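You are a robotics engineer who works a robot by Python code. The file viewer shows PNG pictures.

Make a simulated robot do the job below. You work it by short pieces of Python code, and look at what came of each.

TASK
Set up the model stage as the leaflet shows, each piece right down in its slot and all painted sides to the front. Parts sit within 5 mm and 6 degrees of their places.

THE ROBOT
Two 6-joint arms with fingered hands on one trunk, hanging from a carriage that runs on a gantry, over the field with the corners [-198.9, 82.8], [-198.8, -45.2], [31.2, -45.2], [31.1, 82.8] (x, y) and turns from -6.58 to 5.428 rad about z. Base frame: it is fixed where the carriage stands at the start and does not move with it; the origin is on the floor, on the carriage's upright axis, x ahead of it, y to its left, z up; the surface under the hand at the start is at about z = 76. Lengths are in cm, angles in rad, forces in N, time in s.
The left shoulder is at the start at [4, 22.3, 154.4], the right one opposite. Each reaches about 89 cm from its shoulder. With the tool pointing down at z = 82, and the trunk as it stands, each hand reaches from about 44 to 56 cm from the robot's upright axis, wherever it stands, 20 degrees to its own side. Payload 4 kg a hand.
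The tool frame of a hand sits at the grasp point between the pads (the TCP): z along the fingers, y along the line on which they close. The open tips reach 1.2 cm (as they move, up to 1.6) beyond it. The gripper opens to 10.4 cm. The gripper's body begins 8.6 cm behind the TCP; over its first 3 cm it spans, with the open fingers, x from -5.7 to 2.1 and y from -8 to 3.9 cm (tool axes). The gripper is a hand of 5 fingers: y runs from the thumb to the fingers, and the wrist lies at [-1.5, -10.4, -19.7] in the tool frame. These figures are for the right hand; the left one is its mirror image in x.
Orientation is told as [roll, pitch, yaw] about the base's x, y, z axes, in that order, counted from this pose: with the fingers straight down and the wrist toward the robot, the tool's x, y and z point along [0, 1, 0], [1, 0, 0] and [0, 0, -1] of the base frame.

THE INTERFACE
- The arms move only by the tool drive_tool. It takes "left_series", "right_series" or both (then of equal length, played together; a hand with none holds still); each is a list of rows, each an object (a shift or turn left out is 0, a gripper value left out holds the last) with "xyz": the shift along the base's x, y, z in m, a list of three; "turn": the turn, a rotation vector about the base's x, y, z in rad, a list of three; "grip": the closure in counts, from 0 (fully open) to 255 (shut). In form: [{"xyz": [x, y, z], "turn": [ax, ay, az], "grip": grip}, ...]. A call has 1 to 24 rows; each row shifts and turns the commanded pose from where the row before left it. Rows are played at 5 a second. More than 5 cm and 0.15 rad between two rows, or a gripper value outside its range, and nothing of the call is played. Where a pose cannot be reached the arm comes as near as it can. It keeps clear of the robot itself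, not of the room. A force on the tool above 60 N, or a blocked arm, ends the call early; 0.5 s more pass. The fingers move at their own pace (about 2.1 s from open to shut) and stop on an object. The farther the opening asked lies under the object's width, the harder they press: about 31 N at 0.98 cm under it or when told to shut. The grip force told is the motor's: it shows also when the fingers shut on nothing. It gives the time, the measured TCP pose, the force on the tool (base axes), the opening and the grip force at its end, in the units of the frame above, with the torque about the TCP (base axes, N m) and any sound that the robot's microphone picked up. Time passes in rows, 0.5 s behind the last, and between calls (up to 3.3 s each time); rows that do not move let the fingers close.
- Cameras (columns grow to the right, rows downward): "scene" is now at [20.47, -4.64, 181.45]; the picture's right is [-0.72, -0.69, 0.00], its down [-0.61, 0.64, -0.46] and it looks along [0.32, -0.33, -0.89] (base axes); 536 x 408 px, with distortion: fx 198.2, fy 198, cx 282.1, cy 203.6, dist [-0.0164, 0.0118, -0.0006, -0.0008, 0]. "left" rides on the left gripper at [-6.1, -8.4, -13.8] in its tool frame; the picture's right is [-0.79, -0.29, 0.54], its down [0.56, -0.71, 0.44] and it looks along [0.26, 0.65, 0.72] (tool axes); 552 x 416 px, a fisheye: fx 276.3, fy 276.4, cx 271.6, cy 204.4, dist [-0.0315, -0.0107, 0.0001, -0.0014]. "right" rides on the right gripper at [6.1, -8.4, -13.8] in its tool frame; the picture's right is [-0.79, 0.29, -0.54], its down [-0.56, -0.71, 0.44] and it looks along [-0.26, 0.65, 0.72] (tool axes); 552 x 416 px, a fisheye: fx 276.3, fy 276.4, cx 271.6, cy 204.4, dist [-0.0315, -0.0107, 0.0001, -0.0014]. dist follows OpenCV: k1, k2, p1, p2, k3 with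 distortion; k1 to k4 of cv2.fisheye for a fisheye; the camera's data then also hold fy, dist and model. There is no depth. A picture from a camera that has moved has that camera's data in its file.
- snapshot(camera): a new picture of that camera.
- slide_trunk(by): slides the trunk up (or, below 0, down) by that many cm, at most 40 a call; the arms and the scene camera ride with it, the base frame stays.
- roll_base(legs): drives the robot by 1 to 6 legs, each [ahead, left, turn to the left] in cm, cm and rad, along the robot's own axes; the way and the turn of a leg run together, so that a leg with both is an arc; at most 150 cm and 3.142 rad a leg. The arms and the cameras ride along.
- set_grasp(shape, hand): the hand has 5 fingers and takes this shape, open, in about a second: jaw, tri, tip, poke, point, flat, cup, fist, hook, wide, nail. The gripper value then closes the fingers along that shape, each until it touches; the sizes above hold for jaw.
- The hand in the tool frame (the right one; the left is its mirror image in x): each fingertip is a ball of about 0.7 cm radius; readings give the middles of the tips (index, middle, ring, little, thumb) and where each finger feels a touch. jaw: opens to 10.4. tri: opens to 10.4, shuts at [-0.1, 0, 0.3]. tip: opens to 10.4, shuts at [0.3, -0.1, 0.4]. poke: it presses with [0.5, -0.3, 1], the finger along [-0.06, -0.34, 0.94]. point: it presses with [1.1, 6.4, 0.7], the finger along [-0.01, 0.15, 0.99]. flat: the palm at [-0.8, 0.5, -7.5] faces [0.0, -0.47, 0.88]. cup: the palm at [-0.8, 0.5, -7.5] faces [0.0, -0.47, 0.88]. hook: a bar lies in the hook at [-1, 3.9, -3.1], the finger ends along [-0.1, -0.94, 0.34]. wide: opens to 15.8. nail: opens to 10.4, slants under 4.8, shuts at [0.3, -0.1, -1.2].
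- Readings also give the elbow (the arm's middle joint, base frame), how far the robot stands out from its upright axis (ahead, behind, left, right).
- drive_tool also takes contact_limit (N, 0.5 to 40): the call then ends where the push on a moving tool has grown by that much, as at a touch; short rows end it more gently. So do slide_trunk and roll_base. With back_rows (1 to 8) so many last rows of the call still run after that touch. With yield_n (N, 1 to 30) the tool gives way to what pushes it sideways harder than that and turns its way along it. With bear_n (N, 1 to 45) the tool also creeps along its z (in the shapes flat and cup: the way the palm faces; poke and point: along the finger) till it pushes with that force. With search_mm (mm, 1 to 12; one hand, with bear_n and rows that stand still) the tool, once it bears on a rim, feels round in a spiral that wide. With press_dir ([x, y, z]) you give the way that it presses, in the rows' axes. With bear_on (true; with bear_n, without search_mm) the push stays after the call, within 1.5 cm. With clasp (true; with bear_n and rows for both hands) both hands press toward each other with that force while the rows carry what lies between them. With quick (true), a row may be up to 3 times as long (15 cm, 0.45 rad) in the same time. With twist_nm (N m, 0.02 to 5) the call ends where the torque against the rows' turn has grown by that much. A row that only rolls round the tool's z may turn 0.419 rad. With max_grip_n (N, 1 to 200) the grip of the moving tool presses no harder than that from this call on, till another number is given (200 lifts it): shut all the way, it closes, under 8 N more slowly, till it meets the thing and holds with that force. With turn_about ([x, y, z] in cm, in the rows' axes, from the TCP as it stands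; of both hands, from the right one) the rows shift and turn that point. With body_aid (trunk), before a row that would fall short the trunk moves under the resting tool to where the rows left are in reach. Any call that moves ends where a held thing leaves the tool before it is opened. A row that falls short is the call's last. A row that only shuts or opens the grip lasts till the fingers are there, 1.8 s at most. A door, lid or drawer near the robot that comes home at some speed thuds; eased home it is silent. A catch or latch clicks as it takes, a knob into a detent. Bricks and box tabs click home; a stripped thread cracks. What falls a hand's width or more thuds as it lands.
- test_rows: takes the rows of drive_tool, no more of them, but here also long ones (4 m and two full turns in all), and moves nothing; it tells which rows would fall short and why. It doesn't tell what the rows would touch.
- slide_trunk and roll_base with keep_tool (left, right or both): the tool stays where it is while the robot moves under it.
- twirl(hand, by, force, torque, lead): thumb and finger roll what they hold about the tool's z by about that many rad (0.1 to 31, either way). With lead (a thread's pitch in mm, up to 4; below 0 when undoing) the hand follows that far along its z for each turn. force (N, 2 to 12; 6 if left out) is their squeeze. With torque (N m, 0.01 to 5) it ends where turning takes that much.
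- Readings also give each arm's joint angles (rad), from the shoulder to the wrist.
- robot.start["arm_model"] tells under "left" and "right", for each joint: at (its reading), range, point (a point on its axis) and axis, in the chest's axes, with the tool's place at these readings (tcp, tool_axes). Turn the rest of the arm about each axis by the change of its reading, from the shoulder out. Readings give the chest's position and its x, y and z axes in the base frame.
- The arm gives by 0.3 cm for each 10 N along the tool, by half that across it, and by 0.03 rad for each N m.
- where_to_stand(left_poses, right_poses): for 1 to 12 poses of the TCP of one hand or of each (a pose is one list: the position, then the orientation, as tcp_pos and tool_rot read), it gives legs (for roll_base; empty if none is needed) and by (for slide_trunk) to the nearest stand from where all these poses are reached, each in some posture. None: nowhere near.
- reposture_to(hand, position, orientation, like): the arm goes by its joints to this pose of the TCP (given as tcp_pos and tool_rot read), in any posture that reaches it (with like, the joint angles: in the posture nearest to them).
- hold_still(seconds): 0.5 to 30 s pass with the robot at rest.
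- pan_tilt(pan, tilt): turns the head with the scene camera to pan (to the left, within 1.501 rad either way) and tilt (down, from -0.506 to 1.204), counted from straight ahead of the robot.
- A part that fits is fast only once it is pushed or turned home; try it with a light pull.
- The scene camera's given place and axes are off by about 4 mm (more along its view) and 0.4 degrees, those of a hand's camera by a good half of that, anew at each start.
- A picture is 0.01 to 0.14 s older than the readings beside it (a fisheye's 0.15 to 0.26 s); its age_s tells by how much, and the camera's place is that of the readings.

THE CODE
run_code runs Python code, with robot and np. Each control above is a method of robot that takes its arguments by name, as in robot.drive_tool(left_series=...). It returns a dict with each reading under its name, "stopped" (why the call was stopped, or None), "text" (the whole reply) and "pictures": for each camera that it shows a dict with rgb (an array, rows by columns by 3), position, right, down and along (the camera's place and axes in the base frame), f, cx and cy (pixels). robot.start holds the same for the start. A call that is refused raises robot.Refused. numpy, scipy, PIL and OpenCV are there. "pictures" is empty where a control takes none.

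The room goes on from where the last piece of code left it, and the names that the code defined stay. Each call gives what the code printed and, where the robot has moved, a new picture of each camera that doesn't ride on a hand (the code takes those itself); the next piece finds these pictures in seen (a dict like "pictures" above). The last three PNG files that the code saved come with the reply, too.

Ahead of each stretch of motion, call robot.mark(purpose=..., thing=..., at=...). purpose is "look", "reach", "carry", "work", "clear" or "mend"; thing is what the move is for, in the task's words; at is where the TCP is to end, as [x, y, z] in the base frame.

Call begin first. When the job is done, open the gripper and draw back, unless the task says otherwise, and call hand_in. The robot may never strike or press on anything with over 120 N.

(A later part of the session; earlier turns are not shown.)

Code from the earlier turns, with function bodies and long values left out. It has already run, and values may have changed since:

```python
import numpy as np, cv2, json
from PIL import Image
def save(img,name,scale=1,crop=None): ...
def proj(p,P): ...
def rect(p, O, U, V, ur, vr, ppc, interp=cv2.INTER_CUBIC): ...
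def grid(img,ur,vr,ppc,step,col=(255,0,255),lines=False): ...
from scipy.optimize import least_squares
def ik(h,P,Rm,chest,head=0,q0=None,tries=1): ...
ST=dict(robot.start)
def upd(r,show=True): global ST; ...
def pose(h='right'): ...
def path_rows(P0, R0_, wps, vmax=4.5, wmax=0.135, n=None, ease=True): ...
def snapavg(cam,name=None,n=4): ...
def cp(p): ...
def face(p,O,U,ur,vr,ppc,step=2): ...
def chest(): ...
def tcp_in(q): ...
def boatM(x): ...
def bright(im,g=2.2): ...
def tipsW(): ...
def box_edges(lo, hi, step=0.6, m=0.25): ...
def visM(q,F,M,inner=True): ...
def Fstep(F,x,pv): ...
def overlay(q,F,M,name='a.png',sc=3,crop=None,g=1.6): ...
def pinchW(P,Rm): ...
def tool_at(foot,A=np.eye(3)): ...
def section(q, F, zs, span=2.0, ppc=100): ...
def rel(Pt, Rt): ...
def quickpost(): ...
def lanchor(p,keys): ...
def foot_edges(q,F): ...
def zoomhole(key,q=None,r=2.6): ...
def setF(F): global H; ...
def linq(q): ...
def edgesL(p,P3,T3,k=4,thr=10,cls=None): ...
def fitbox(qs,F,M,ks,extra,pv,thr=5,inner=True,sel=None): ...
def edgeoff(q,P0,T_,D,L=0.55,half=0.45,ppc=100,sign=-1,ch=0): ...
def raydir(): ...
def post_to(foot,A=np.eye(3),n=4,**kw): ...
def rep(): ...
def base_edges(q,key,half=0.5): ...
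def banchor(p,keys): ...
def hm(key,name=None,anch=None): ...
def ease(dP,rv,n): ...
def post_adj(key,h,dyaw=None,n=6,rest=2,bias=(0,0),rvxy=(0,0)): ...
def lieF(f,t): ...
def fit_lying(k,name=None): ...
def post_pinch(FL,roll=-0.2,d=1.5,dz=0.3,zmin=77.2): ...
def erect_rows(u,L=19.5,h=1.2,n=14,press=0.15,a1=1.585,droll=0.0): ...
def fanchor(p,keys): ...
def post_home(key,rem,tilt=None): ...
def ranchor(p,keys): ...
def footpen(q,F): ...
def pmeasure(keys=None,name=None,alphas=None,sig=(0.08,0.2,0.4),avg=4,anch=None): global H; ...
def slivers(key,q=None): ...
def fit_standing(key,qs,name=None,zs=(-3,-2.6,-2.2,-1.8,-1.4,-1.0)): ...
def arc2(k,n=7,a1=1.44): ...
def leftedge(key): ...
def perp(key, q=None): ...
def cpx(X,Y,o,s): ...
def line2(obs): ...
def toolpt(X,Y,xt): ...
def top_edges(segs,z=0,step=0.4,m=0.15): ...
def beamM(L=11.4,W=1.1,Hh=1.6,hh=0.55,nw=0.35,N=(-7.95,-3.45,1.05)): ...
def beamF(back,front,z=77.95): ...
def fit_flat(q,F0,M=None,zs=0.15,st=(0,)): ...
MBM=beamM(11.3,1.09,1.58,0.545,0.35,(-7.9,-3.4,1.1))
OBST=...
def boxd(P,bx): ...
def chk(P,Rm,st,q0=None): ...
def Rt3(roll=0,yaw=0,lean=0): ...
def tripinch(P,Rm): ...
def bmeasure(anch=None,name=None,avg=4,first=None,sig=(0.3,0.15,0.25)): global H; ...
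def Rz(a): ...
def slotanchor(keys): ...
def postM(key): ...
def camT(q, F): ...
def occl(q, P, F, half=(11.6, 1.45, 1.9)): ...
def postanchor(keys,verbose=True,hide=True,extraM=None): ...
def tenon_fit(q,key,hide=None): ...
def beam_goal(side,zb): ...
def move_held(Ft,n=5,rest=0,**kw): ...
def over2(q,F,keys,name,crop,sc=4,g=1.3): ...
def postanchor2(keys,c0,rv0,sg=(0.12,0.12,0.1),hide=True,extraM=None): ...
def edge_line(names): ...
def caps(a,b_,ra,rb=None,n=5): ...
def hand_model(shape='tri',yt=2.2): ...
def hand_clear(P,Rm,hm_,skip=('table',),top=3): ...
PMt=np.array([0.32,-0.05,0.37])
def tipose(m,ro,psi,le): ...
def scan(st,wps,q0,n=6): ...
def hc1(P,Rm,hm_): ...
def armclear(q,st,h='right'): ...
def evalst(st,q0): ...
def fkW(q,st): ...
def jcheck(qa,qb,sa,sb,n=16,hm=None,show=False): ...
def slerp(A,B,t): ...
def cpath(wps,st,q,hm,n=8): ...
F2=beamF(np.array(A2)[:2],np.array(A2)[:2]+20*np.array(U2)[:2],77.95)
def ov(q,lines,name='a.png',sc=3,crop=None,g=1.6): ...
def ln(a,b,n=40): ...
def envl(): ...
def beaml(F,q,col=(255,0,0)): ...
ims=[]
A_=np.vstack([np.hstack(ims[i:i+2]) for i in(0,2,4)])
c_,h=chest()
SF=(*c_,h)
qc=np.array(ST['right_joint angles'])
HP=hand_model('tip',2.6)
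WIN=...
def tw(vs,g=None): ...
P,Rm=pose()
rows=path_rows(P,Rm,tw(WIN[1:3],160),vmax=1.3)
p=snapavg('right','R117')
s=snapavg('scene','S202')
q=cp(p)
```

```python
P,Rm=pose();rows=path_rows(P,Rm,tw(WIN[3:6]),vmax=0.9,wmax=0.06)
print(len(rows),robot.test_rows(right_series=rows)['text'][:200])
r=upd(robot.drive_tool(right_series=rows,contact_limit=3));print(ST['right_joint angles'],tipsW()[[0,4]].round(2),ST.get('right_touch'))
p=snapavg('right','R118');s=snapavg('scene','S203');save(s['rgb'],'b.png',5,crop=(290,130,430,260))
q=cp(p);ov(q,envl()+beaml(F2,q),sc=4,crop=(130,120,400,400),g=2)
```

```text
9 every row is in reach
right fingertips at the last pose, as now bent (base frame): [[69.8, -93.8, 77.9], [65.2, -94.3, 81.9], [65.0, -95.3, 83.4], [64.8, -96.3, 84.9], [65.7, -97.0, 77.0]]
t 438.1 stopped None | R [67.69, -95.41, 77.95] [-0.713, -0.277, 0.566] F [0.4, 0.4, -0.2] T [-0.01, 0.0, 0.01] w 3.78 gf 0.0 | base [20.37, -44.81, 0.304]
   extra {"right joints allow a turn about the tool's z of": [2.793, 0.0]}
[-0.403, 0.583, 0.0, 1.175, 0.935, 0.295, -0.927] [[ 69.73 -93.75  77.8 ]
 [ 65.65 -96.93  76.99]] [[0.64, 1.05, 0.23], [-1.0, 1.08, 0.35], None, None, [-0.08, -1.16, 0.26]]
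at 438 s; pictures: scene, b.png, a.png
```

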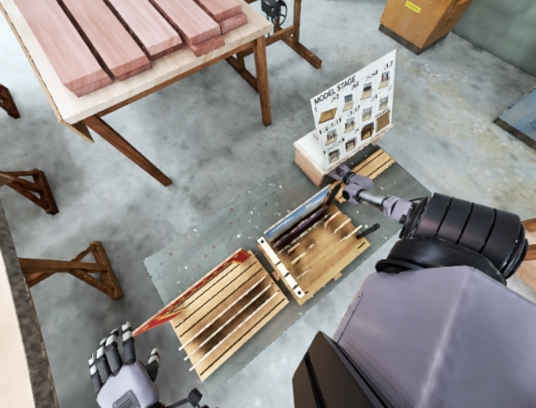

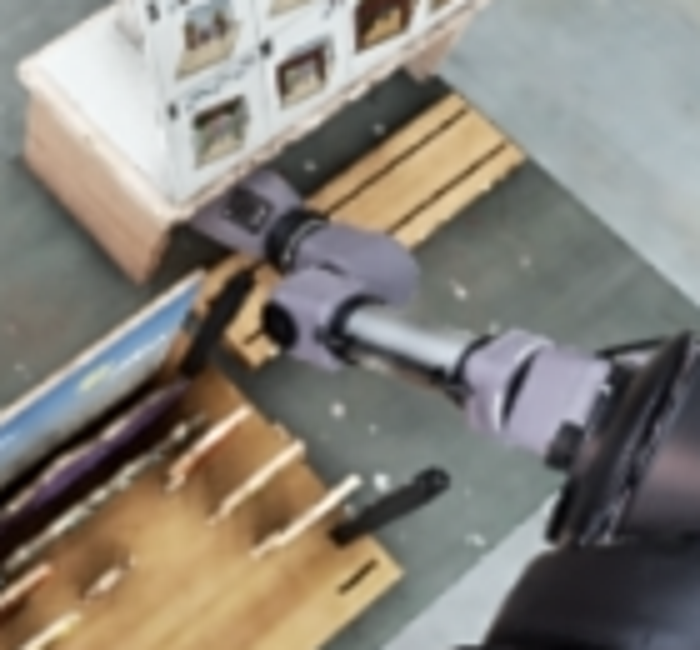

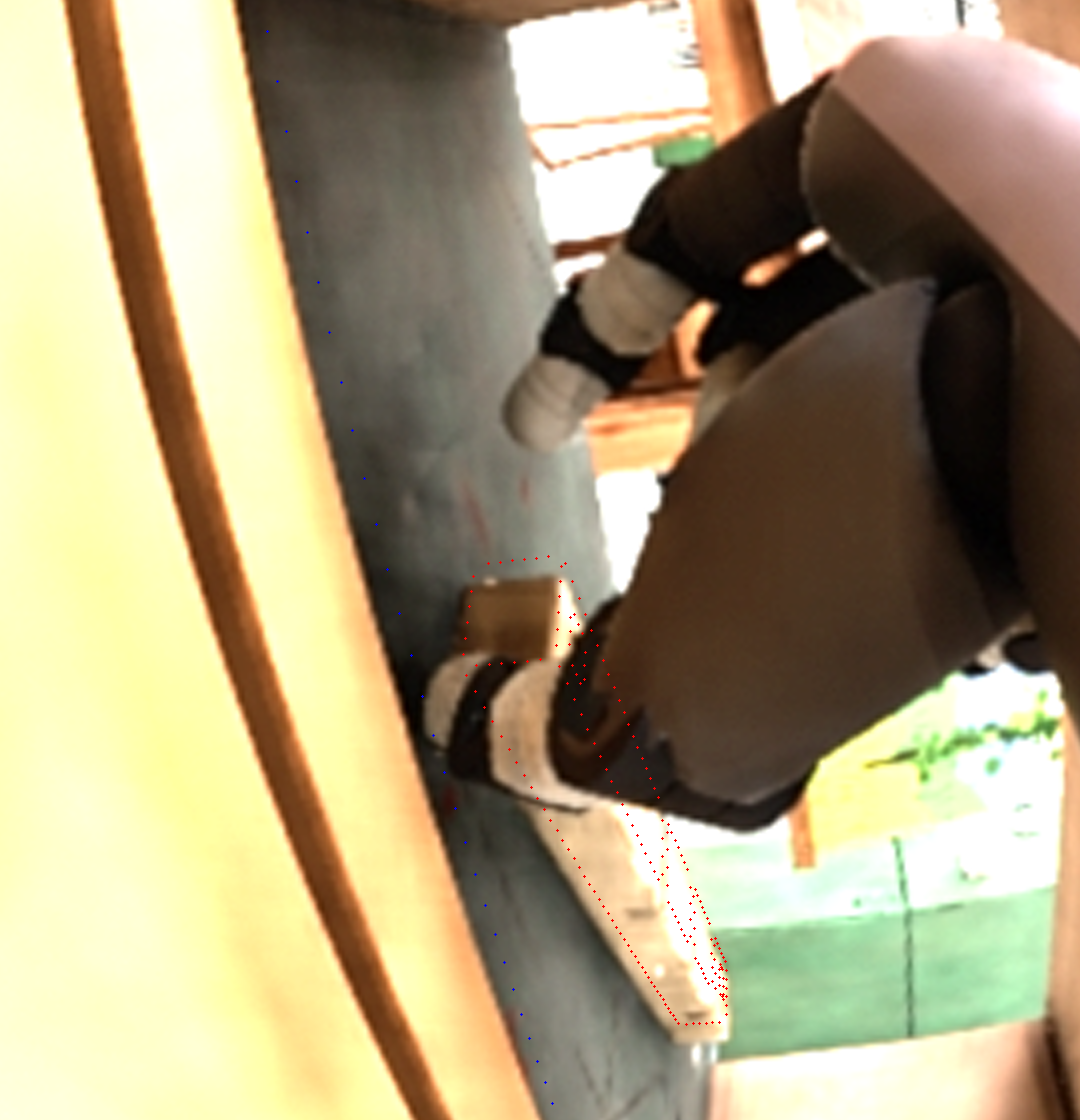

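```python
def handmask(q,P_):
    # True where the thumb or finger hides the point
    uv=proj(q,P_);Pt,Rt=tcp_in(q);S,nm=HP;W=Pt+S[:,:3]@Rt.T;C=q['position'];D=P_-C;L=np.linalg.norm(D,axis=1);D=D/L[:,None]
    V=W-C;t=D@V.T;d2=(V**2).sum(1)[None]-t**2;return ((d2<(S[:,3]+0.25)[None]**2)&(t<L[:,None])&(t>0)&np.isin(nm,['thumb','fing','curl'])[None]).any(1)
extra=lambda G_:np.r_[(G_[0][2]-77.95)/0.2,G_[1][2,0]/0.008,G_[1][2,1]/0.01,(G_[0]-F2[0])[:2]/0.5,(np.arctan2(G_[1][1,0],G_[1][0,0])-np.arctan2(F2[1][1,0],F2[1][0,0]))/0.02]
o=max((fitbox([q],(F2[0]+[dx,dy,0],F2[1]),MBM,(6,3,2,2),extra,np.zeros(3),thr=5,sel=lambda q_,P_,M_:~handmask(q_,P_)) for dx in(-.4,0,.4) for dy in(-.5,0)),key=lambda o:o[1])
Fb2=o[0];print(o[1:4],'near hole',(Fb2[0]+10*Fb2[1][:,0]).round(2),Fb2[1][:,0].round(3),'tips',(tcp_in(q)[0]+np.array(ST['right_fingertips'])[[0,4]]@tcp_in(q)[1].T).round(2))
ov(q,beaml(Fb2,q),sc=7,crop=(210,230,330,390),g=1.8)
```

```text
Traceback (most recent call last):
  File "code142", line 20, in fitbox
    if sel is not None: use&=sel(q,P,M)
                             ~~~^^^^^^^
  File "code241", line 6, in <lambda>
    o=max((fitbox([q],(F2[0]+[dx,dy,0],F2[1]),MBM,(6,3,2,2),extra,np.zeros(3),thr=5,sel=lambda q_,P_,M_:~handmask(q_,P_)) for dx in(-.4,0,.4) for dy in(-.5,0)),key=lambda o:o[1])
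                                                                                                         ~~~~~~~~^^^^^^^
  File "code241", line 3, in handmask
    uv=proj(q,P_);Pt,Rt=tcp_in(q);S,nm=HP;W=Pt+S[:,:3]@Rt.T;C=q['position'];D=P_-C;L=np.linalg.norm(D,axis=1);D=D/L[:,None]
                        ~~~~~~^^^
  File "code35", line 4, in tcp_in
    p0=cp({k:v for k,v in q['raw'].items()});P,Rm=q['raw']['tcp']
                          ~^^^^^^^
KeyError: 'raw'
at 438 s; pictures: none, as the robot has not moved
```

```python
q['raw']=p
o=max((fitbox([q],(F2[0]+[dx,dy,0],F2[1]),MBM,(6,3,2,2),extra,np.zeros(3),thr=5,sel=lambda q_,P_,M_:~handmask(q_,P_)) for dx in(-.4,0,.4) for dy in(-.5,0)),key=lambda o:o[1])
Fb2=o[0];print(o[1:4],'near hole',(Fb2[0]+10*Fb2[1][:,0]).round(2),Fb2[1][:,0].round(3),'tips',(tcp_in(q)[0]+np.array(ST['right_fingertips'])[[0,4]]@tcp_in(q)[1].T).round(2))
ov(q,beaml(Fb2,q),sc=7,crop=(210,230,330,390),g=1.8)
```

```text
(np.float64(61.75485271725573), np.float64(0.16870223456452846), 108) near hole [ 68.85 -98.29  77.88] [-0.46  0.89  0.  ] tips [[ 69.73 -93.76  77.8 ]
 [ 65.65 -96.93  76.99]]
at 438 s; pictures: a.png
```

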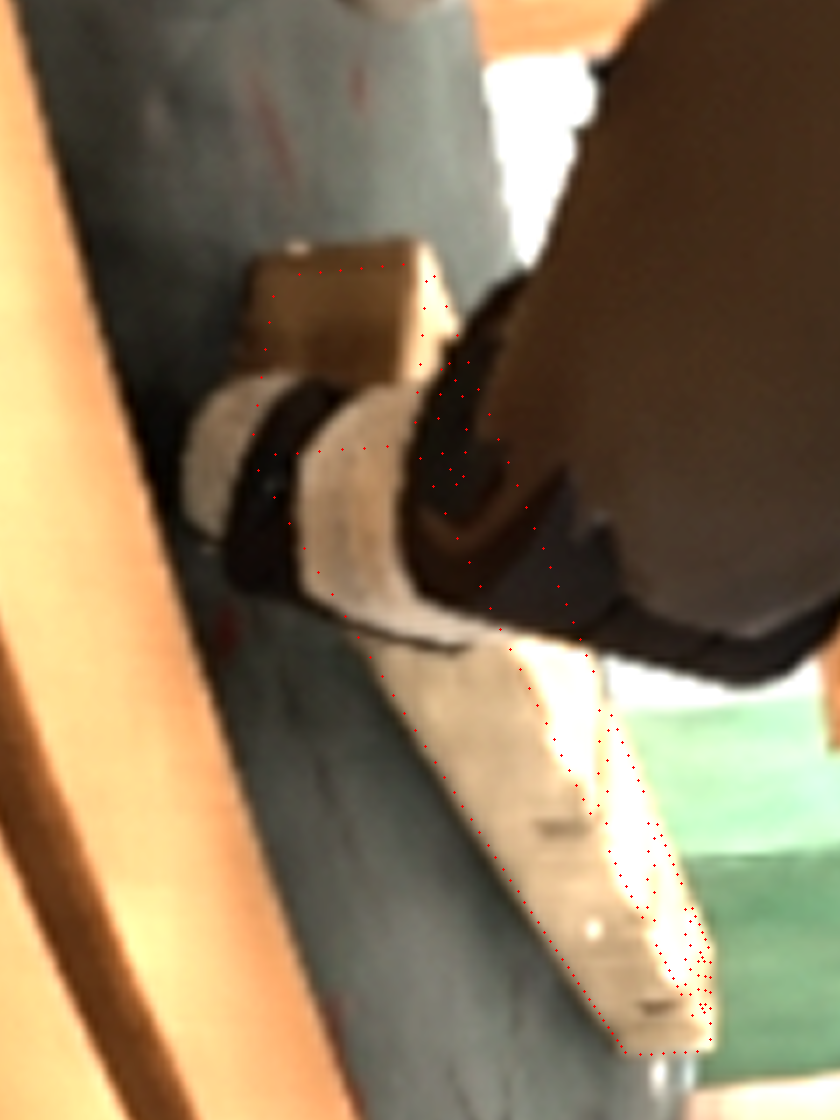

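```python
pts=np.array([[417,243],[255,254],[622,1053],[716,1050]])/7+[210,230]-0.43
# beam frame: +X toward the near (un-notched) end; left side = +x side
Yl=-1 if (F2[1][:,1][0]<0) else 1
M4=np.array([[11.3,1.1*Yl,0],[11.3,1.1*Yl,-1.6],[-11.3,-1.1*Yl,-1.6],[-11.3,-1.1*Yl,0]])
def f(x):
    Fx=(F2[0]+x[:3],Rz(x[3])@F2[1]);return np.r_[((proj(q,Fx[0]+M4@Fx[1].T)-pts)/0.6).ravel(),x[:2]/0.4,x[2]/0.2,x[3]/0.02]
r_=least_squares(f,np.zeros(4));Fb2=(F2[0]+r_.x[:3],Rz(r_.x[3])@F2[1]);print(r_.x.round(3),r_.fun.round(1),(Fb2[0]+10*Fb2[1][:,0]).round(2))
ov(q,beaml(Fb2,q),sc=7,crop=(210,230,330,390),g=1.8)
mG=Fb2[0]+9.3*Fb2[1][:,0];print(mG)
for le,ro,z in((0.14,-0.72,77.4),(0.11,-0.72,77.35),(0.08,-0.74,77.3)):
    P_,R_=tipose([*mG[:2],z],ro,0.63,le);t=P_+np.array(ST['right_fingertips'])[[0,4]]@R_.T
    print(le,t.round(2).tolist(),((t-Fb2[0])@Fb2[1]).round(2).tolist(),hand_clear(P_,R_,HP,top=3),ik('right',P_,R_,SF[:3],SF[3],q0=ST['right_joint angles'])[0].round(2))
```

```text
[-0.63 -0.18 -0.01 -0.  ] [-0.3 -0.8  0.5  0.8  0.8  0.2 -1.3 -0.5 -1.6 -0.5 -0.1 -0.2] [ 68.4  -97.86  77.93]
[ 68.72 -98.49  77.93]
0.14 [[70.77, -96.98, 77.74], [66.53, -99.93, 76.92]] [[9.69, -2.51, -0.19], [9.02, 2.61, -1.02]] [(1.1, 'back', 'plate'), (1.3, 'cam', 'rack'), (1.4, 'curl', 'plate')] [-0.34  0.59  0.    1.03  0.77  0.31 -0.72]
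0.11 [[70.78, -96.98, 77.62], [66.52, -99.94, 76.94]] [[9.69, -2.52, -0.32], [9.02, 2.62, -0.99]] [(1.0, 'back', 'plate'), (1.4, 'curl', 'plate'), (1.5, 'cam', 'rack')] [-0.35  0.61  0.    1.08  0.92  0.26 -0.87]
0.08 [[70.78, -96.97, 77.49], [66.51, -99.95, 76.97]] [[9.69, -2.53, -0.44], [9.02, 2.63, -0.96]] [(1.0, 'back', 'plate'), (1.4, 'cam', 'rack'), (1.5, 'curl', 'plate')] [-0.36  0.63  0.    1.13  1.15  0.23 -1.11]
at 438 s; pictures: a.png
```

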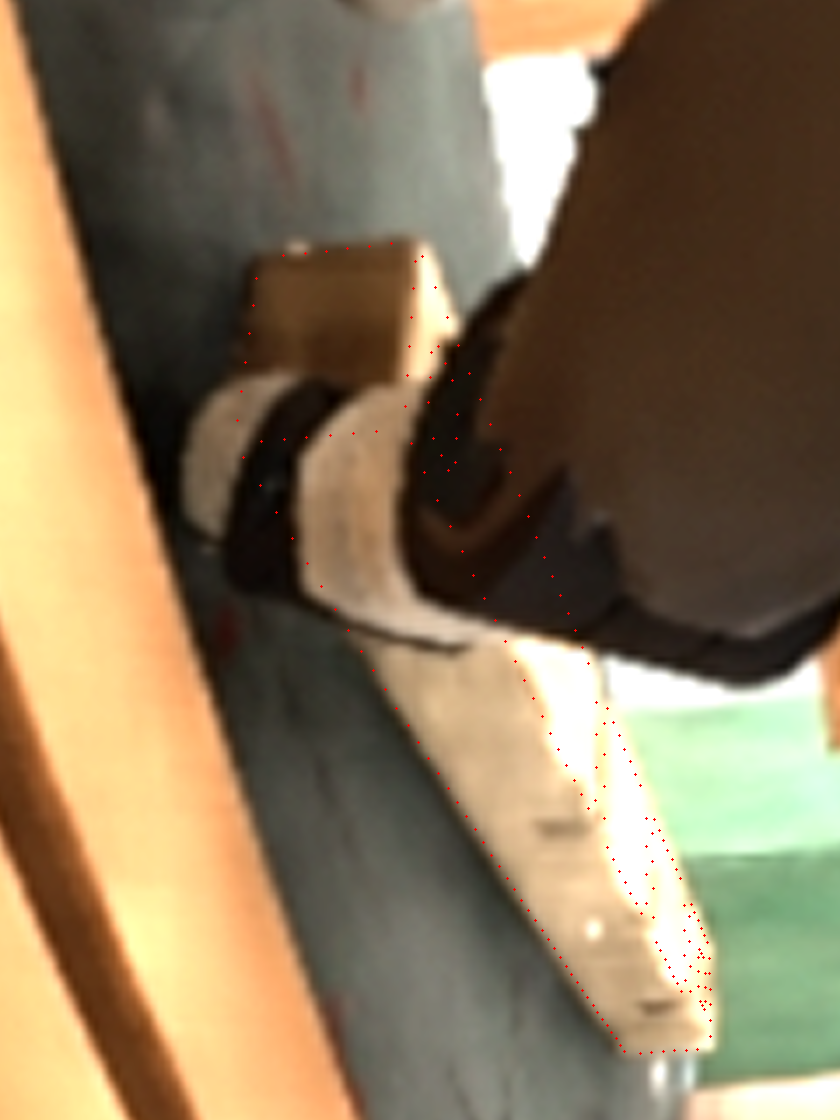

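```python
mG=np.array([68.95,-98.55,77.45]);vG=[*mG,-0.74,0.63,0.10]
P,Rm=pose();rows=path_rows(P,Rm,tw([[67.75,-96.3,77.5,-.74,.65,.12],vG]),vmax=0.8,wmax=0.05)
print(len(rows),robot.test_rows(right_series=rows)['text'][:300])
ST.pop('right_touch',None)
r=upd(robot.drive_tool(right_series=rows,contact_limit=2.5));print(ST['right_joint angles'],tipsW()[[0,4]].round(2),ST.get('right_touch'))
p=snapavg('right','R119');q=cp(p);q['raw']=p;ov(q,beaml(Fb2,q),sc=6,crop=(200,180,350,360),g=1.8)
```

```text
6 every row is in reach
right fingertips at the last pose, as now bent (base frame): [[71.1, -97.1, 77.8], [66.6, -97.3, 82.0], [66.4, -98.2, 83.5], [66.2, -99.1, 85.0], [66.8, -100.1, 77.1]]
t 439.9 stopped None | R [68.99, -98.68, 77.91] [-0.721, -0.243, 0.515] F [0.5, 0.2, -0.6] T [0.02, -0.04, -0.02] w 3.78 gf 0.1 | base [20.37, -44.81, 0.304]
   extra {"right joints allow a turn about the tool's z of": [2.793, 0.0]}
[-0.34, 0.611, 0.0, 1.082, 0.965, 0.269, -0.93] [[  71.11  -97.14   77.67]
 [  66.85 -100.11   77.04]] None
at 440 s; pictures: scene, a.png
```

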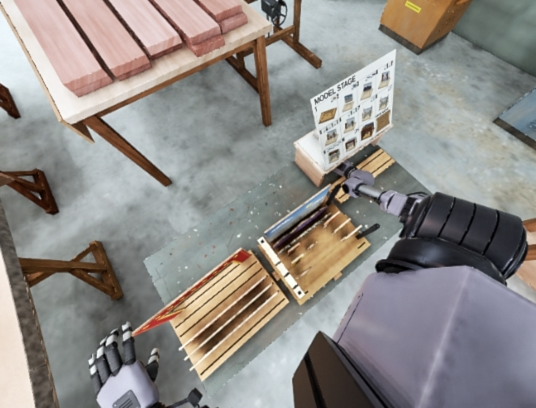

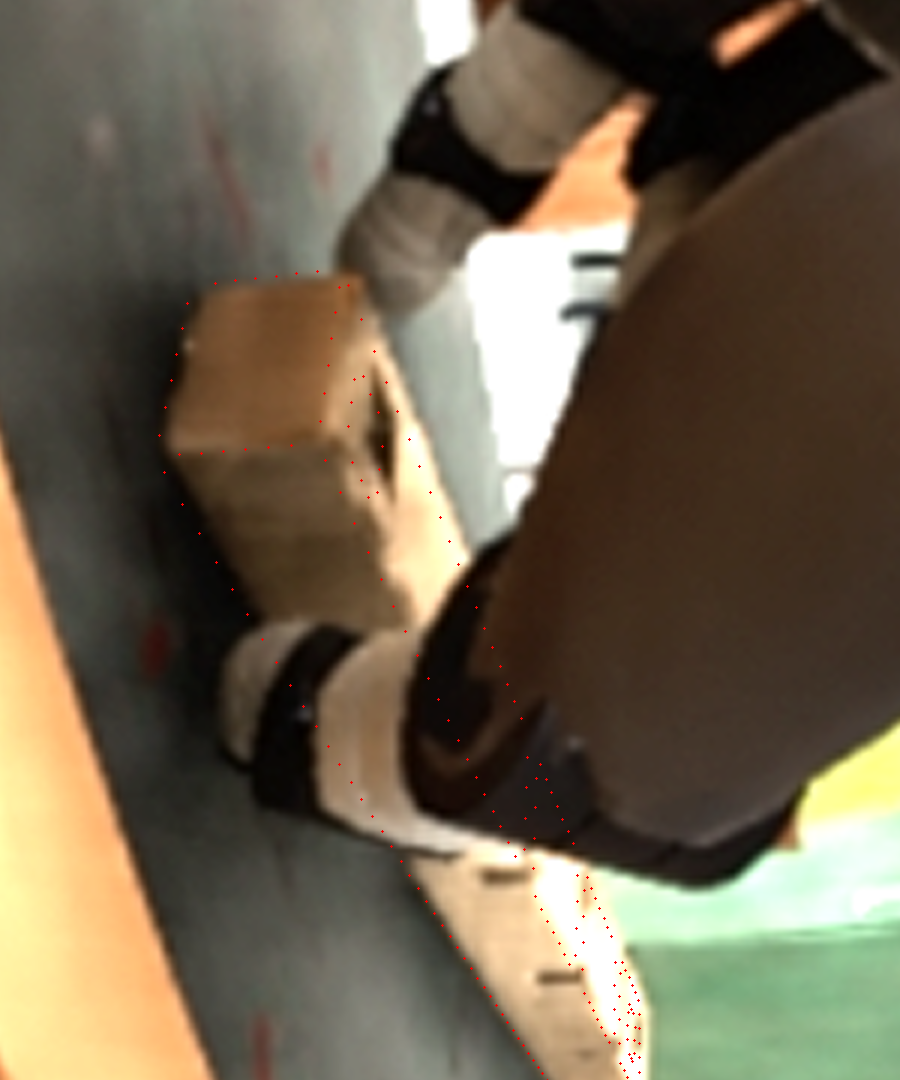

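```python
extra=lambda G_:np.r_[(G_[0][2]-77.95)/0.25,G_[1][2,0]/0.008,G_[1][2,1]/0.01,(G_[0]-Fb2[0])[:2]/0.6,(np.arctan2(G_[1][1,0],G_[1][0,0])-np.arctan2(F2[1][1,0],F2[1][0,0]))/0.02]
def selm(q_,P_,M_):
    uv=proj(q_,P_);return (uv[:,1]<281)|(uv[:,1]>326)
o=max((fitbox([q],(Fb2[0]+[dx,0,dz],Fb2[1]),MBM,(4,3,2,2),extra,np.zeros(3),thr=4,sel=selm) for dx in(0,.4) for dz in(0,.15)),key=lambda o:o[1])
Fb3=o[0];Pt,Rt=tcp_in(q);t=Pt+np.array(ST['right_fingertips'])[[0,4]]@Rt.T
print(o[1:4],(Fb3[0]+10*Fb3[1][:,0]).round(2),((t-Fb3[0])@Fb3[1]).round(2))
ov(q,beaml(Fb3,q)+[(t,(0,255,0))],sc=6,crop=(200,180,350,360),g=1.8)
```

```text
(np.float64(65.38698833721715), np.float64(0.2833026114058708), 123) [ 68.53 -97.96  78.07] [[ 9.54 -2.67 -0.4 ]
 [ 8.86  2.48 -1.03]]
at 440 s; pictures: a.png
```

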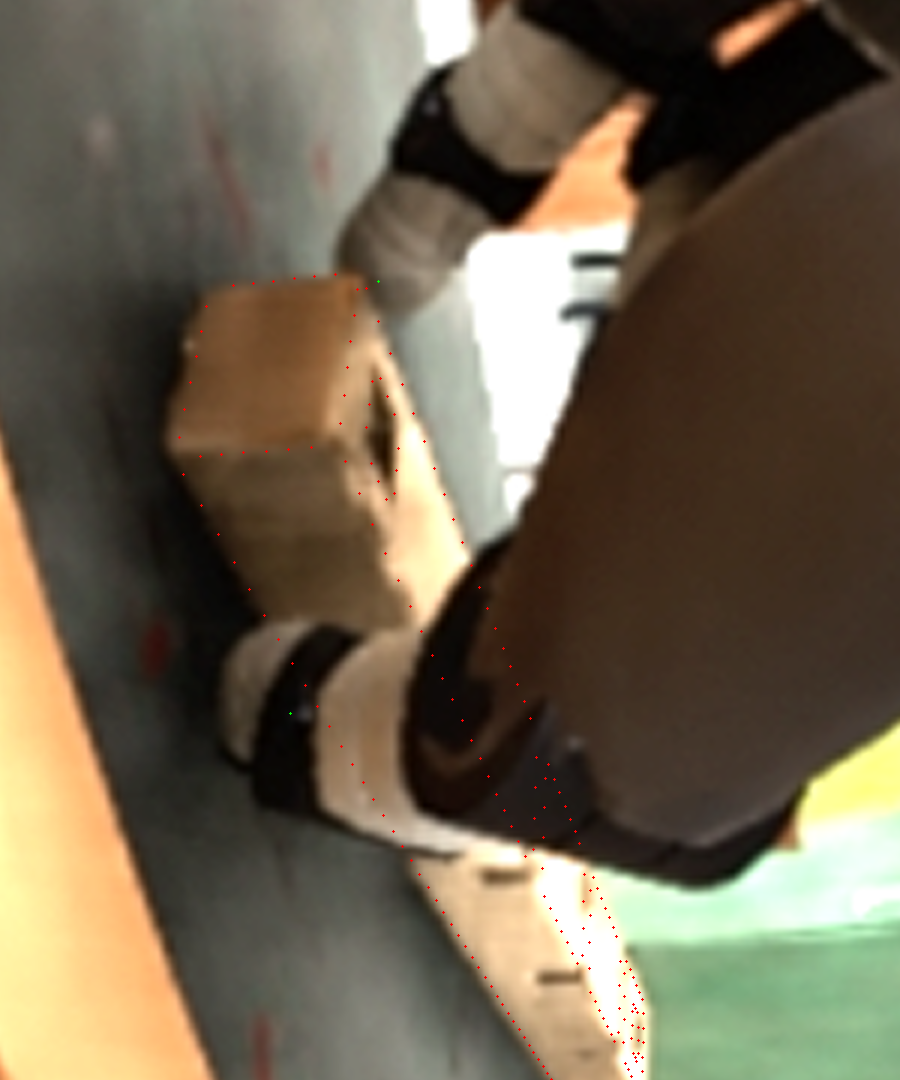

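```python
r=upd(robot.drive_tool(right_series=[{'grip':255,'xyz':[0,0,-0.0003]},{'xyz':[0,0,-0.0004]},{'xyz':[0,0,-0.0004]},{},{},{}],max_grip_n=5));print(ST['right_fingertips'],ST.get('right_touch'),tipsW()[[0,4]].round(2))
p=snapavg('right','R120');q=cp(p);q['raw']=p;ov(q,beaml(Fb3,q),sc=6,crop=(200,180,350,360),g=1.8)
HP=hand_model('tip',1.8);qc=np.array(ST['right_joint angles'])
WOUT=[[68.95,-98.55,77.35,-.74,.63,.10],[67.9,-98.3,77.75,-.76,.69,.12],[66.2,-98.1,78.5,-.87,.77,.07],[64.6,-97.9,79.7,-1.02,.83,.07],[63,-97.6,80.7,-1.05,.87,.11],[59,-97,81.2,-.97,.95,.08],[53,-96,80.7,-.75,1.0,.05],[47.5,-94.5,79.45,-.55,1.0,.02]]
for o in scan(SF,WOUT,qc,n=3): print(o)
```

```text
t 442.1 stopped None | R [68.95, -98.7, 77.9] [-0.722, -0.244, 0.514] F [0.1, -0.2, 0.0] T [-0.01, 0.0, 0.0] w 1.64 gf 5.3 | base [20.37, -44.81, 0.304]
   extra {'left_mean force': [-0.18, -0.01, 0.11], 'right_mean force': [-0.16, 0.56, -0.36], 'right_touch': [[0.62, 0.9, 0.29], None, None, None, [0.04, -1.22, 0.37]], "right joints allow a turn about the tool's z of": [2.793, 0.0]}
[[0.69, 1.27, 0.45], [-0.96, -0.26, -5.64], [-2.74, -0.59, -6.35], [-4.19, -0.86, -6.9], [-0.01, -1.98, 0.24]] [[0.62, 0.9, 0.29], None, None, None, [0.04, -1.22, 0.37]] [[ 70.08 -97.81  77.44]
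 [ 67.4  -99.77  77.25]]
([68.43, -98.42, 77.55, -0.75, 0.66, 0.11], np.float64(0.0), np.float64(0.8), [1.06, 0.81, 0.31, -0.8], (4.0, 'fore1', 'FR'), [(1.0, 'back', 'plate'), (1.2, 'cam', 'rack')])
([67.9, -98.3, 77.75, -0.76, 0.69, 0.12], np.float64(0.0), np.float64(0.78), [1.04, 0.68, 0.36, -0.69], (4.0, 'fore1', 'FR'), [(0.9, 'back', 'plate'), (1.1, 'curl', 'plate')])
([67.05, -98.2, 78.12, -0.82, 0.73, 0.1], np.float64(0.0), np.float64(0.75), [1.08, 0.72, 0.38, -0.79], (4.0, 'fore1', 'FR'), [(0.9, 'back', 'plate'), (0.9, 'cam', 'rack')])
([66.2, -98.1, 78.5, -0.87, 0.77, 0.07], np.float64(0.0), np.float64(0.71), [1.1, 0.73, 0.42, -0.86], (3.9, 'fore1', 'FR'), [(0.7, 'curl', 'plate'), (0.9, 'back', 'plate')])
([65.4, -98.0, 79.1, -0.94, 0.8, 0.07], np.float64(0.0), np.float64(0.69), [1.1, 0.72, 0.5, -0.91], (3.6, 'fore1', 'FR'), [(0.4, 'curl', 'plate'), (0.9, 'back', 'plate')])
([64.6, -97.9, 79.7, -1.02, 0.83, 0.07], np.float64(0.0), np.float64(0.68), [1.08, 0.68, 0.59, -0.94], (3.2, 'fore1', 'FR'), [(0.8, 'curl', 'plate'), (1.0, 'back', 'plate')])
([63.8, -97.75, 80.2, -1.04, 0.85, 0.09], np.float64(0.0), np.float64(0.65), [1.08, 0.65, 0.64, -0.91], (3.4, 'fore1', 'FR'), [(1.1, 'curl', 'plate'), (1.3, 'back', 'plate')])
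([63.0, -97.6, 80.7, -1.05, 0.87, 0.11], np.float64(0.0), np.float64(0.63), [1.08, 0.63, 0.69, -0.89], (3.7, 'fore1', 'FR'), [(1.4, 'curl', 'plate'), (1.6, 'cam', 'table')])
([61.0, -97.3, 80.95, -1.01, 0.91, 0.1], np.float64(0.0), np.float64(0.55), [1.14, 0.61, 0.67, -0.85], (5.5, 'fore1', 'FR'), [(1.7, 'thumb', 'rack'), (2.3, 'curl', 'plate')])
([59.0, -97.0, 81.2, -0.97, 0.95, 0.08], np.float64(0.0), np.float64(0.48), [1.19, 0.58, 0.67, -0.81], (7.2, 'fore1', 'FR'), [(2.0, 'thumb', 'rack'), (2.3, 'fing', 'rack')])
([56.0, -96.5, 80.95, -0.86, 0.98, 0.06], np.float64(0.0), np.float64(0.38), [1.27, 0.56, 0.62, -0.73], (8.9, 'wrist', 'FR'), [(1.8, 'thumb', 'rack'), (2.0, 'fing', 'rack')])
([53.0, -96.0, 80.7, -0.75, 1.0, 0.05], np.float64(0.0), np.float64(0.29), [1.32, 0.51, 0.58, -0.62], (9.4, 'wrist', 'FR'), [(1.6, 'thumb', 'rack'), (1.7, 'fing', 'rack')])
([50.25, -95.25, 80.08, -0.65, 1.0, 0.04], np.float64(0.0), np.float64(0.23), [1.36, 0.47, 0.53, -0.53], (9.4, 'wrist', 'FR'), [(1.1, 'fing', 'rack'), (1.2, 'thumb', 'rack')])
([47.5, -94.5, 79.45, -0.55, 1.0, 0.02], np.float64(0.0), np.float64(0.19), [1.38, 0.39, 0.5, -0.41], (9.3, 'wrist', 'FR'), [(1.4, 'fing', 'rack'), (3.2, 'thumb', 'rack')])
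at 442 s; pictures: scene, a.png
```

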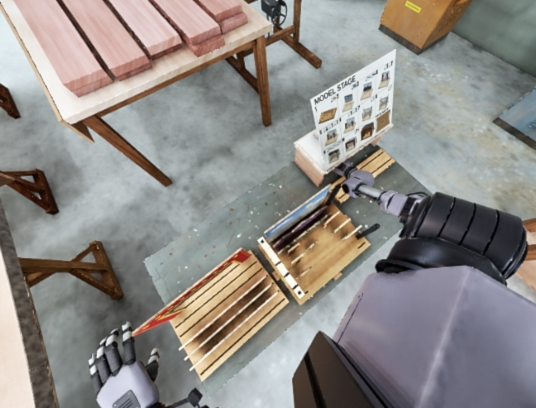

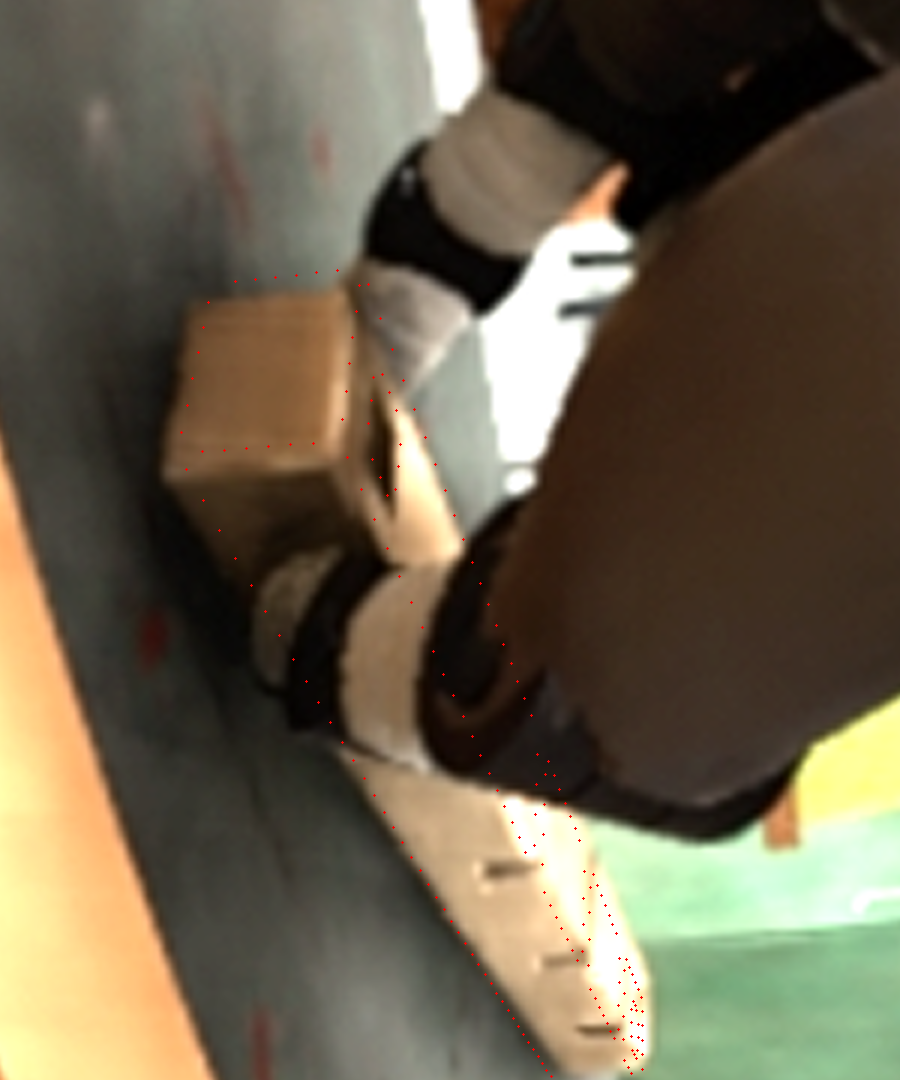

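```python
WOUT=[[68.95,-98.55,77.35,-.74,.63,.10],[67.9,-98.3,77.75,-.78,.69,.11],[66.2,-98.1,78.5,-.89,.77,.07],[65.4,-98,79.05,-.97,.8,.07],[64.6,-97.9,79.7,-1.03,.83,.07],[63,-97.6,80.7,-1.05,.87,.11],[59,-97,81.2,-.97,.95,.08]]
o=scan(SF,WOUT,qc,n=4);print(min(v[5][0] for v in o),min(v[4] for v in o),min(v[3][2] for v in o))
robot.mark(purpose='carry',thing='second beam',at=[47.5,-94.5,79.9])
P,Rm=pose();rows=path_rows(P,Rm,tw(WOUT[1:]),vmax=1.0,wmax=0.06)
print(len(rows),robot.test_rows(right_series=rows)['text'][:300])
ST.pop('right_touch',None)
r=upd(robot.drive_tool(right_series=rows,contact_limit=4));print(ST['right_joint angles'],tipsW()[[0,4]].round(2),ST.get('right_touch'))
p=snapavg('right','R121');q=cp(p);q['raw']=p;save(bright(p['rgb'],1.5),'a.png',2);s=snapavg('scene','S204');save(s['rgb'],'b.png',5,crop=(290,130,430,260))
```

```text
(0.5, 'cam', 'rack') (3.0, 'fore1', 'FR') 0.29
13 every row is in reach
right fingertips at the last pose, as now bent (base frame): [[59.8, -95.8, 81.1], [55.0, -95.3, 85.5], [54.9, -96.1, 87.2], [54.8, -96.8, 88.7], [57.9, -98.5, 81.0]]
t 447.1 stopped None | R [58.79, -96.92, 81.6] [-0.954, -0.237, 0.869] F [-0.2, -0.1, 0.1] T [0.01, 0.03, -0.02] w 1.64 gf 4.6 | base [20.37, -44.81, 0.304]
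   extra {'right_touch': [[0.63, 0.98, 0.39], None, None, None, [0.04, -1.34, 0.42]], "right joints allow a turn about the tool's z of": [3.142, -1.047]}
[-0.672, 0.595, 0.0, 1.194, 0.586, 0.66, -0.815] [[ 59.69 -95.81  81.1 ]
 [ 57.72 -98.5   81.01]] [[0.63, 0.98, 0.39], None, None, None, [0.04, -1.34, 0.42]]
at 447 s; pictures: scene, a.png, b.png
```

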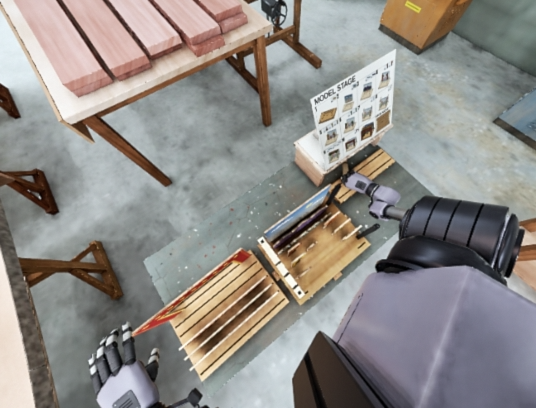

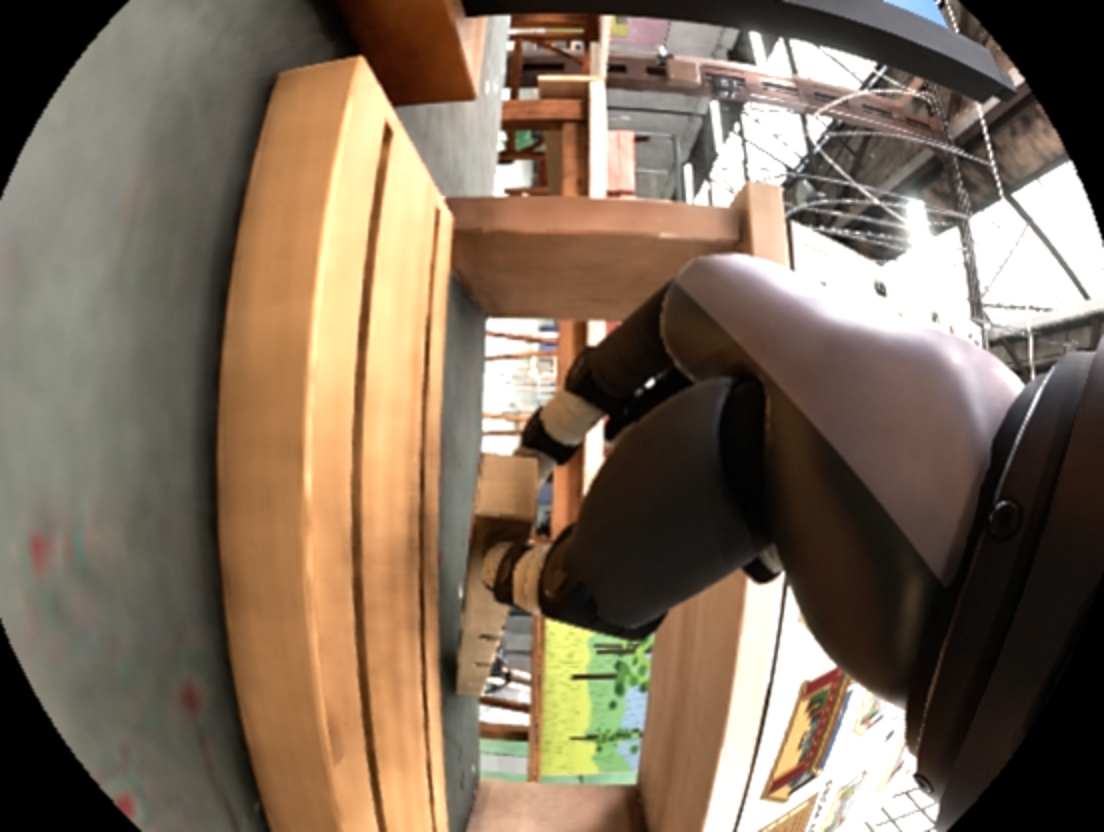

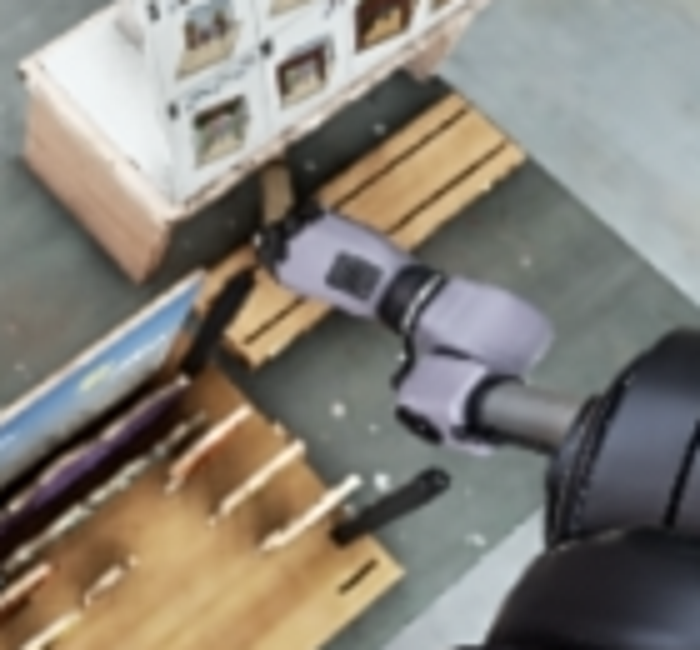

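```python
HT=hand_model('tri',2.2)
be=0.75;Cb=np.array([54.3,-101.5]);db=np.array([np.sin(be),-np.cos(be)]);Gp=np.r_[Cb+1.2*db,79.85]
res=[]
for x in(-10,-6,-2,2):
  for th in(-0.3,-0.15,0,0.15):
    for y in(-44.8,):
      st=(x,y,141,th)
      for ro in(0,-0.15,-0.3):
        Rg=Rt3(ro,be,0.03);s1,a1,q1_=chk(Gp,Rg,st,q0=[0.3,0.5,0,0.8,0.1,-0.7,-0.3])
        Rp_=Rt3(ro,-np.pi/2,0.03);s2,a2,q2_=chk([42.7,-80.8,100.2],Rp_,st,q0=[.39,.04,0,1.44,-.69,-1.74,1.38]);s3,a3,q3_=chk([42.7,-80.8,104],Rp_,st,q0=q2_)
        res.append((min(s1,s2,s3),st,ro,s1,s2,s3,q1_.round(2).tolist(),q2_.round(2).tolist(),a1,a2))
for r_ in sorted(res,key=lambda r:-r[0])[:12]: print(r_)
```

```text
(-2.51, (2, -44.8, 141, 0), -0.3, -2.51, 0.03, -1.66, [0.61, 0.59, 0.0, 0.38, 1.39, -0.85, -1.95], [0.26, -0.07, 0.0, 1.59, -0.88, -2.0, 1.17], (11.6, 'fore1', 'FR'), (13.5, 'fore1', 'FR'))
(-3.42, (2, -44.8, 141, 0.15), -0.15, -3.1, -1.39, -3.42, [0.49, 0.74, 0.0, 0.38, 1.55, -0.95, -1.85], [0.05, 0.1, 0.0, 1.85, -0.7, -2.01, 1.37], (12.8, 'fore1', 'FR'), (12.1, 'fore1', 'FR'))
(-4.06, (2, -44.8, 141, -0.15), -0.3, -4.06, 0.66, 0.35, [0.72, 0.44, 0.0, 0.36, 1.2, -0.84, -1.93], [0.34, -0.23, 0.0, 1.44, -1.02, -1.87, 1.13], (11.4, 'fore1', 'FR'), (13.5, 'wrist', 'sky'))
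(-4.21, (2, -44.8, 141, 0), -0.15, -4.21, 0.44, 0.07, [0.64, 0.6, 0.0, 0.37, 1.32, -0.95, -1.82], [0.19, -0.08, 0.0, 1.71, -0.86, -1.92, 1.24], (12.5, 'fore1', 'FR'), (14.1, 'fore1', 'FR'))
(-4.51, (-2, -44.8, 141, 0), -0.3, -4.51, 0.16, -1.05, [0.66, 0.56, 0.0, 0.37, 1.31, -0.81, -1.9], [0.37, -0.06, 0.0, 1.44, -0.86, -1.98, 1.21], (11.5, 'fore1', 'FR'), (13.5, 'wrist', 'sky'))
(-4.82, (-2, -44.8, 141, 0.15), -0.3, -3.26, -2.71, -4.82, [0.52, 0.71, 0.0, 0.38, 1.53, -0.82, -1.94], [0.23, 0.1, 0.0, 1.57, -0.72, -2.01, 1.3], (11.6, 'fore1', 'FR'), (11.9, 'fore1', 'FR'))
(-4.95, (-2, -44.8, 141, 0.15), -0.15, -4.95, -0.73, -2.85, [0.55, 0.71, 0.0, 0.38, 1.46, -0.91, -1.8], [0.17, 0.11, 0.0, 1.71, -0.67, -2.01, 1.38], (12.4, 'fore1', 'FR'), (12.4, 'fore1', 'FR'))
(-4.99, (2, -44.8, 141, 0.15), 0, -4.99, 0.19, -1.23, [0.51, 0.75, 0.0, 0.38, 1.49, -1.04, -1.73], [-0.01, 0.11, 0.0, 1.95, -0.66, -1.97, 1.46], (12.7, 'wrist', 'leaf1'), (12.7, 'fore1', 'FR'))
(-5.27, (-6, -44.8, 141, 0.15), -0.3, -5.27, -1.47, -3.65, [0.58, 0.68, 0.0, 0.38, 1.45, -0.78, -1.88], [0.36, 0.11, 0.0, 1.41, -0.68, -2.01, 1.32], (11.5, 'fore1', 'FR'), (12.6, 'wrist', 'sky'))
(-5.5, (2, -44.8, 141, 0.15), -0.3, -1.43, -3.5, -5.5, [0.46, 0.74, 0.0, 0.38, 1.63, -0.86, -2.0], [0.09, 0.08, 0.0, 1.73, -0.76, -2.01, 1.29], (12.0, 'fore1', 'FR'), (11.7, 'fore1', 'FR'))
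(-5.76, (2, -44.8, 141, -0.15), -0.15, -5.76, 0.75, 0.69, [0.75, 0.45, 0.0, 0.36, 1.14, -0.93, -1.79], [0.27, -0.25, 0.0, 1.57, -1.01, -1.78, 1.18], (12.2, 'fore1', 'FR'), (15.2, 'wrist', 'sky'))
(-6.0, (2, -44.8, 141, -0.3), -0.3, -6.0, 0.12, 0.03, [0.8, 0.29, 0.0, 0.35, 1.05, -0.82, -1.91], [0.41, -0.38, 0.0, 1.28, -1.13, -1.77, 1.14], (11.4, 'fore1', 'FR'), (13.5, 'wrist', 'sky'))
at 447 s; pictures: none, as the robot has not moved
```

```python
OBST['beam2']=([46,-110,78],[63,-93,80])
HTo=hand_model('tri',5.9)
for st in[SF,(14,-44.8,141,0),(18,-44.8,141,0),(10,-44.8,141,0.1)]:
  for ro in(0,-0.15,-0.3):
    Rg=Rt3(ro,be,0.03);print(np.round(st,2),ro,[ (lambda o:(o[0],o[1],o[2].round(2).tolist()))(chk(Gp+[0,0,dz],Rg,st,q0=[0.3,0.5,0,0.8,1.2,-0.7,-1.5])) for dz in(0,8)])
print('positive')
for ro in(0,-0.15,-0.3):
    Rg=Rt3(ro,be,0.03);print(ro,[ (lambda o:(o[0],o[1],o[2].round(2).tolist()))(chk(Gp+[0,0,dz],Rg,SF,q0=[-0.3,0.6,0,1.0,-0.8,0.6,0.5])) for dz in(0,8)])
```

```text
[ 20.24 -44.71 141.03   0.3 ] 0 [(0.88, (9.5, 'wrist', 'plate'), [-0.37, 0.98, 0.0, 0.7, 2.4, -0.98, -1.97]), (-1.0, (9.9, 'wrist', 'leaf1'), [-0.78, 1.25, 0.0, 1.0, 2.86, -0.85, -2.0])]
[ 20.24 -44.71 141.03   0.3 ] -0.15 [(1.18, (11.3, 'wrist', 'beam2'), [-0.56, 1.02, 0.0, 0.89, 2.63, -0.75, -2.13]), (-3.09, (10.0, 'wrist', 'leaf1'), [-0.76, 1.22, 0.0, 1.01, 2.86, -0.76, -2.11])]
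[ 20.24 -44.71 141.03   0.3 ] -0.3 [(0.0, (11.0, 'wrist', 'beam2'), [-0.67, 1.03, 0.0, 0.98, 2.86, -0.61, -2.4]), (-5.13, (9.9, 'wrist', 'leaf1'), [-0.74, 1.19, 0.0, 1.03, 2.86, -0.65, -2.23])]
[ 14.  -44.8 141.    0. ] 0 [(-1.04, (10.1, 'wrist', 'leaf1'), [0.49, 0.71, 0.0, 0.38, 1.48, -1.16, -1.84]), (1.6, (10.8, 'wrist', 'leaf1'), [0.14, 0.87, 0.0, 1.02, 1.62, -1.14, -1.42])]
[ 14.  -44.8 141.    0. ] -0.15 [(0.93, (11.3, 'wrist', 'beam2'), [0.24, 0.73, 0.0, 0.72, 1.59, -1.0, -1.77]), (2.04, (12.7, 'wrist', 'leaf1'), [-0.04, 0.92, 0.0, 1.22, 1.65, -0.92, -1.41])]
[ 14.  -44.8 141.    0. ] -0.3 [(1.47, (11.0, 'wrist', 'beam2'), [0.06, 0.75, 0.0, 0.96, 1.63, -0.8, -1.76]), (2.35, (14.4, 'wrist', 'leaf1'), [-0.18, 0.95, 0.0, 1.36, 1.64, -0.7, -1.42])]
[ 18.  -44.8 141.    0. ] 0 [(0.65, (9.5, 'wrist', 'plate'), [0.28, 0.75, 0.0, 0.59, 1.61, -1.16, -1.77]), (1.92, (10.8, 'wrist', 'leaf1'), [-0.07, 0.97, 0.0, 1.17, 1.78, -1.04, -1.41])]
[ 18.  -44.8 141.    0. ] -0.15 [(1.4, (11.3, 'wrist', 'beam2'), [0.03, 0.79, 0.0, 0.93, 1.7, -0.93, -1.71]), (2.29, (12.7, 'wrist', 'leaf1'), [-0.24, 1.02, 0.0, 1.33, 1.82, -0.8, -1.44])]
[ 18.  -44.8 141.    0. ] -0.3 [(1.77, (11.0, 'wrist', 'beam2'), [-0.12, 0.81, 0.0, 1.1, 1.75, -0.73, -1.75]), (1.89, (14.4, 'wrist', 'leaf1'), [-0.37, 1.06, 0.0, 1.45, 1.82, -0.57, -1.47])]
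[ 10.  -44.8 141.    0.1] 0 [(-1.97, (10.6, 'wrist', 'leaf1'), [0.44, 0.76, 0.0, 0.38, 1.57, -1.12, -1.81]), (1.31, (10.8, 'wrist', 'leaf1'), [0.15, 0.92, 0.0, 0.89, 1.7, -1.12, -1.47])]
[ 10.  -44.8 141.    0.1] -0.15 [(-0.11, (11.3, 'wrist', 'beam2'), [0.41, 0.76, 0.0, 0.38, 1.64, -1.03, -1.95]), (1.83, (12.7, 'wrist', 'leaf1'), [-0.06, 0.97, 0.0, 1.12, 1.76, -0.88, -1.45])]
[ 10.  -44.8 141.    0.1] -0.3 [(1.19, (11.0, 'wrist', 'beam2'), [0.08, 0.79, 0.0, 0.84, 1.74, -0.79, -1.82]), (2.15, (14.4, 'wrist', 'leaf1'), [-0.21, 1.01, 0.0, 1.28, 1.77, -0.64, -1.46])]
positive
0 [(-0.07, (9.5, 'wrist', 'plate'), [-0.25, 0.81, 0.0, 0.27, -0.74, 1.17, 0.82]), (1.43, (10.8, 'wrist', 'leaf1'), [-0.87, 1.06, 0.0, 0.96, -0.22, 0.86, 0.89])]
-0.15 [(0.75, (11.3, 'wrist', 'beam2'), [-0.51, 0.82, 0.0, 0.64, -0.49, 0.89, 0.72]), (0.4, (12.7, 'wrist', 'leaf1'), [-1.07, 1.12, 0.0, 1.21, 0.19, 0.63, 0.5])]
-0.3 [(1.22, (11.0, 'wrist', 'beam2'), [-0.64, 0.8, 0.0, 0.85, -0.27, 0.69, 0.5]), (-0.61, (14.1, 'wrist', 'leaf1'), [-1.15, 1.15, 0.0, 1.37, 0.61, 0.51, 0.03])]
at 447 s; pictures: none, as the robot has not moved
```

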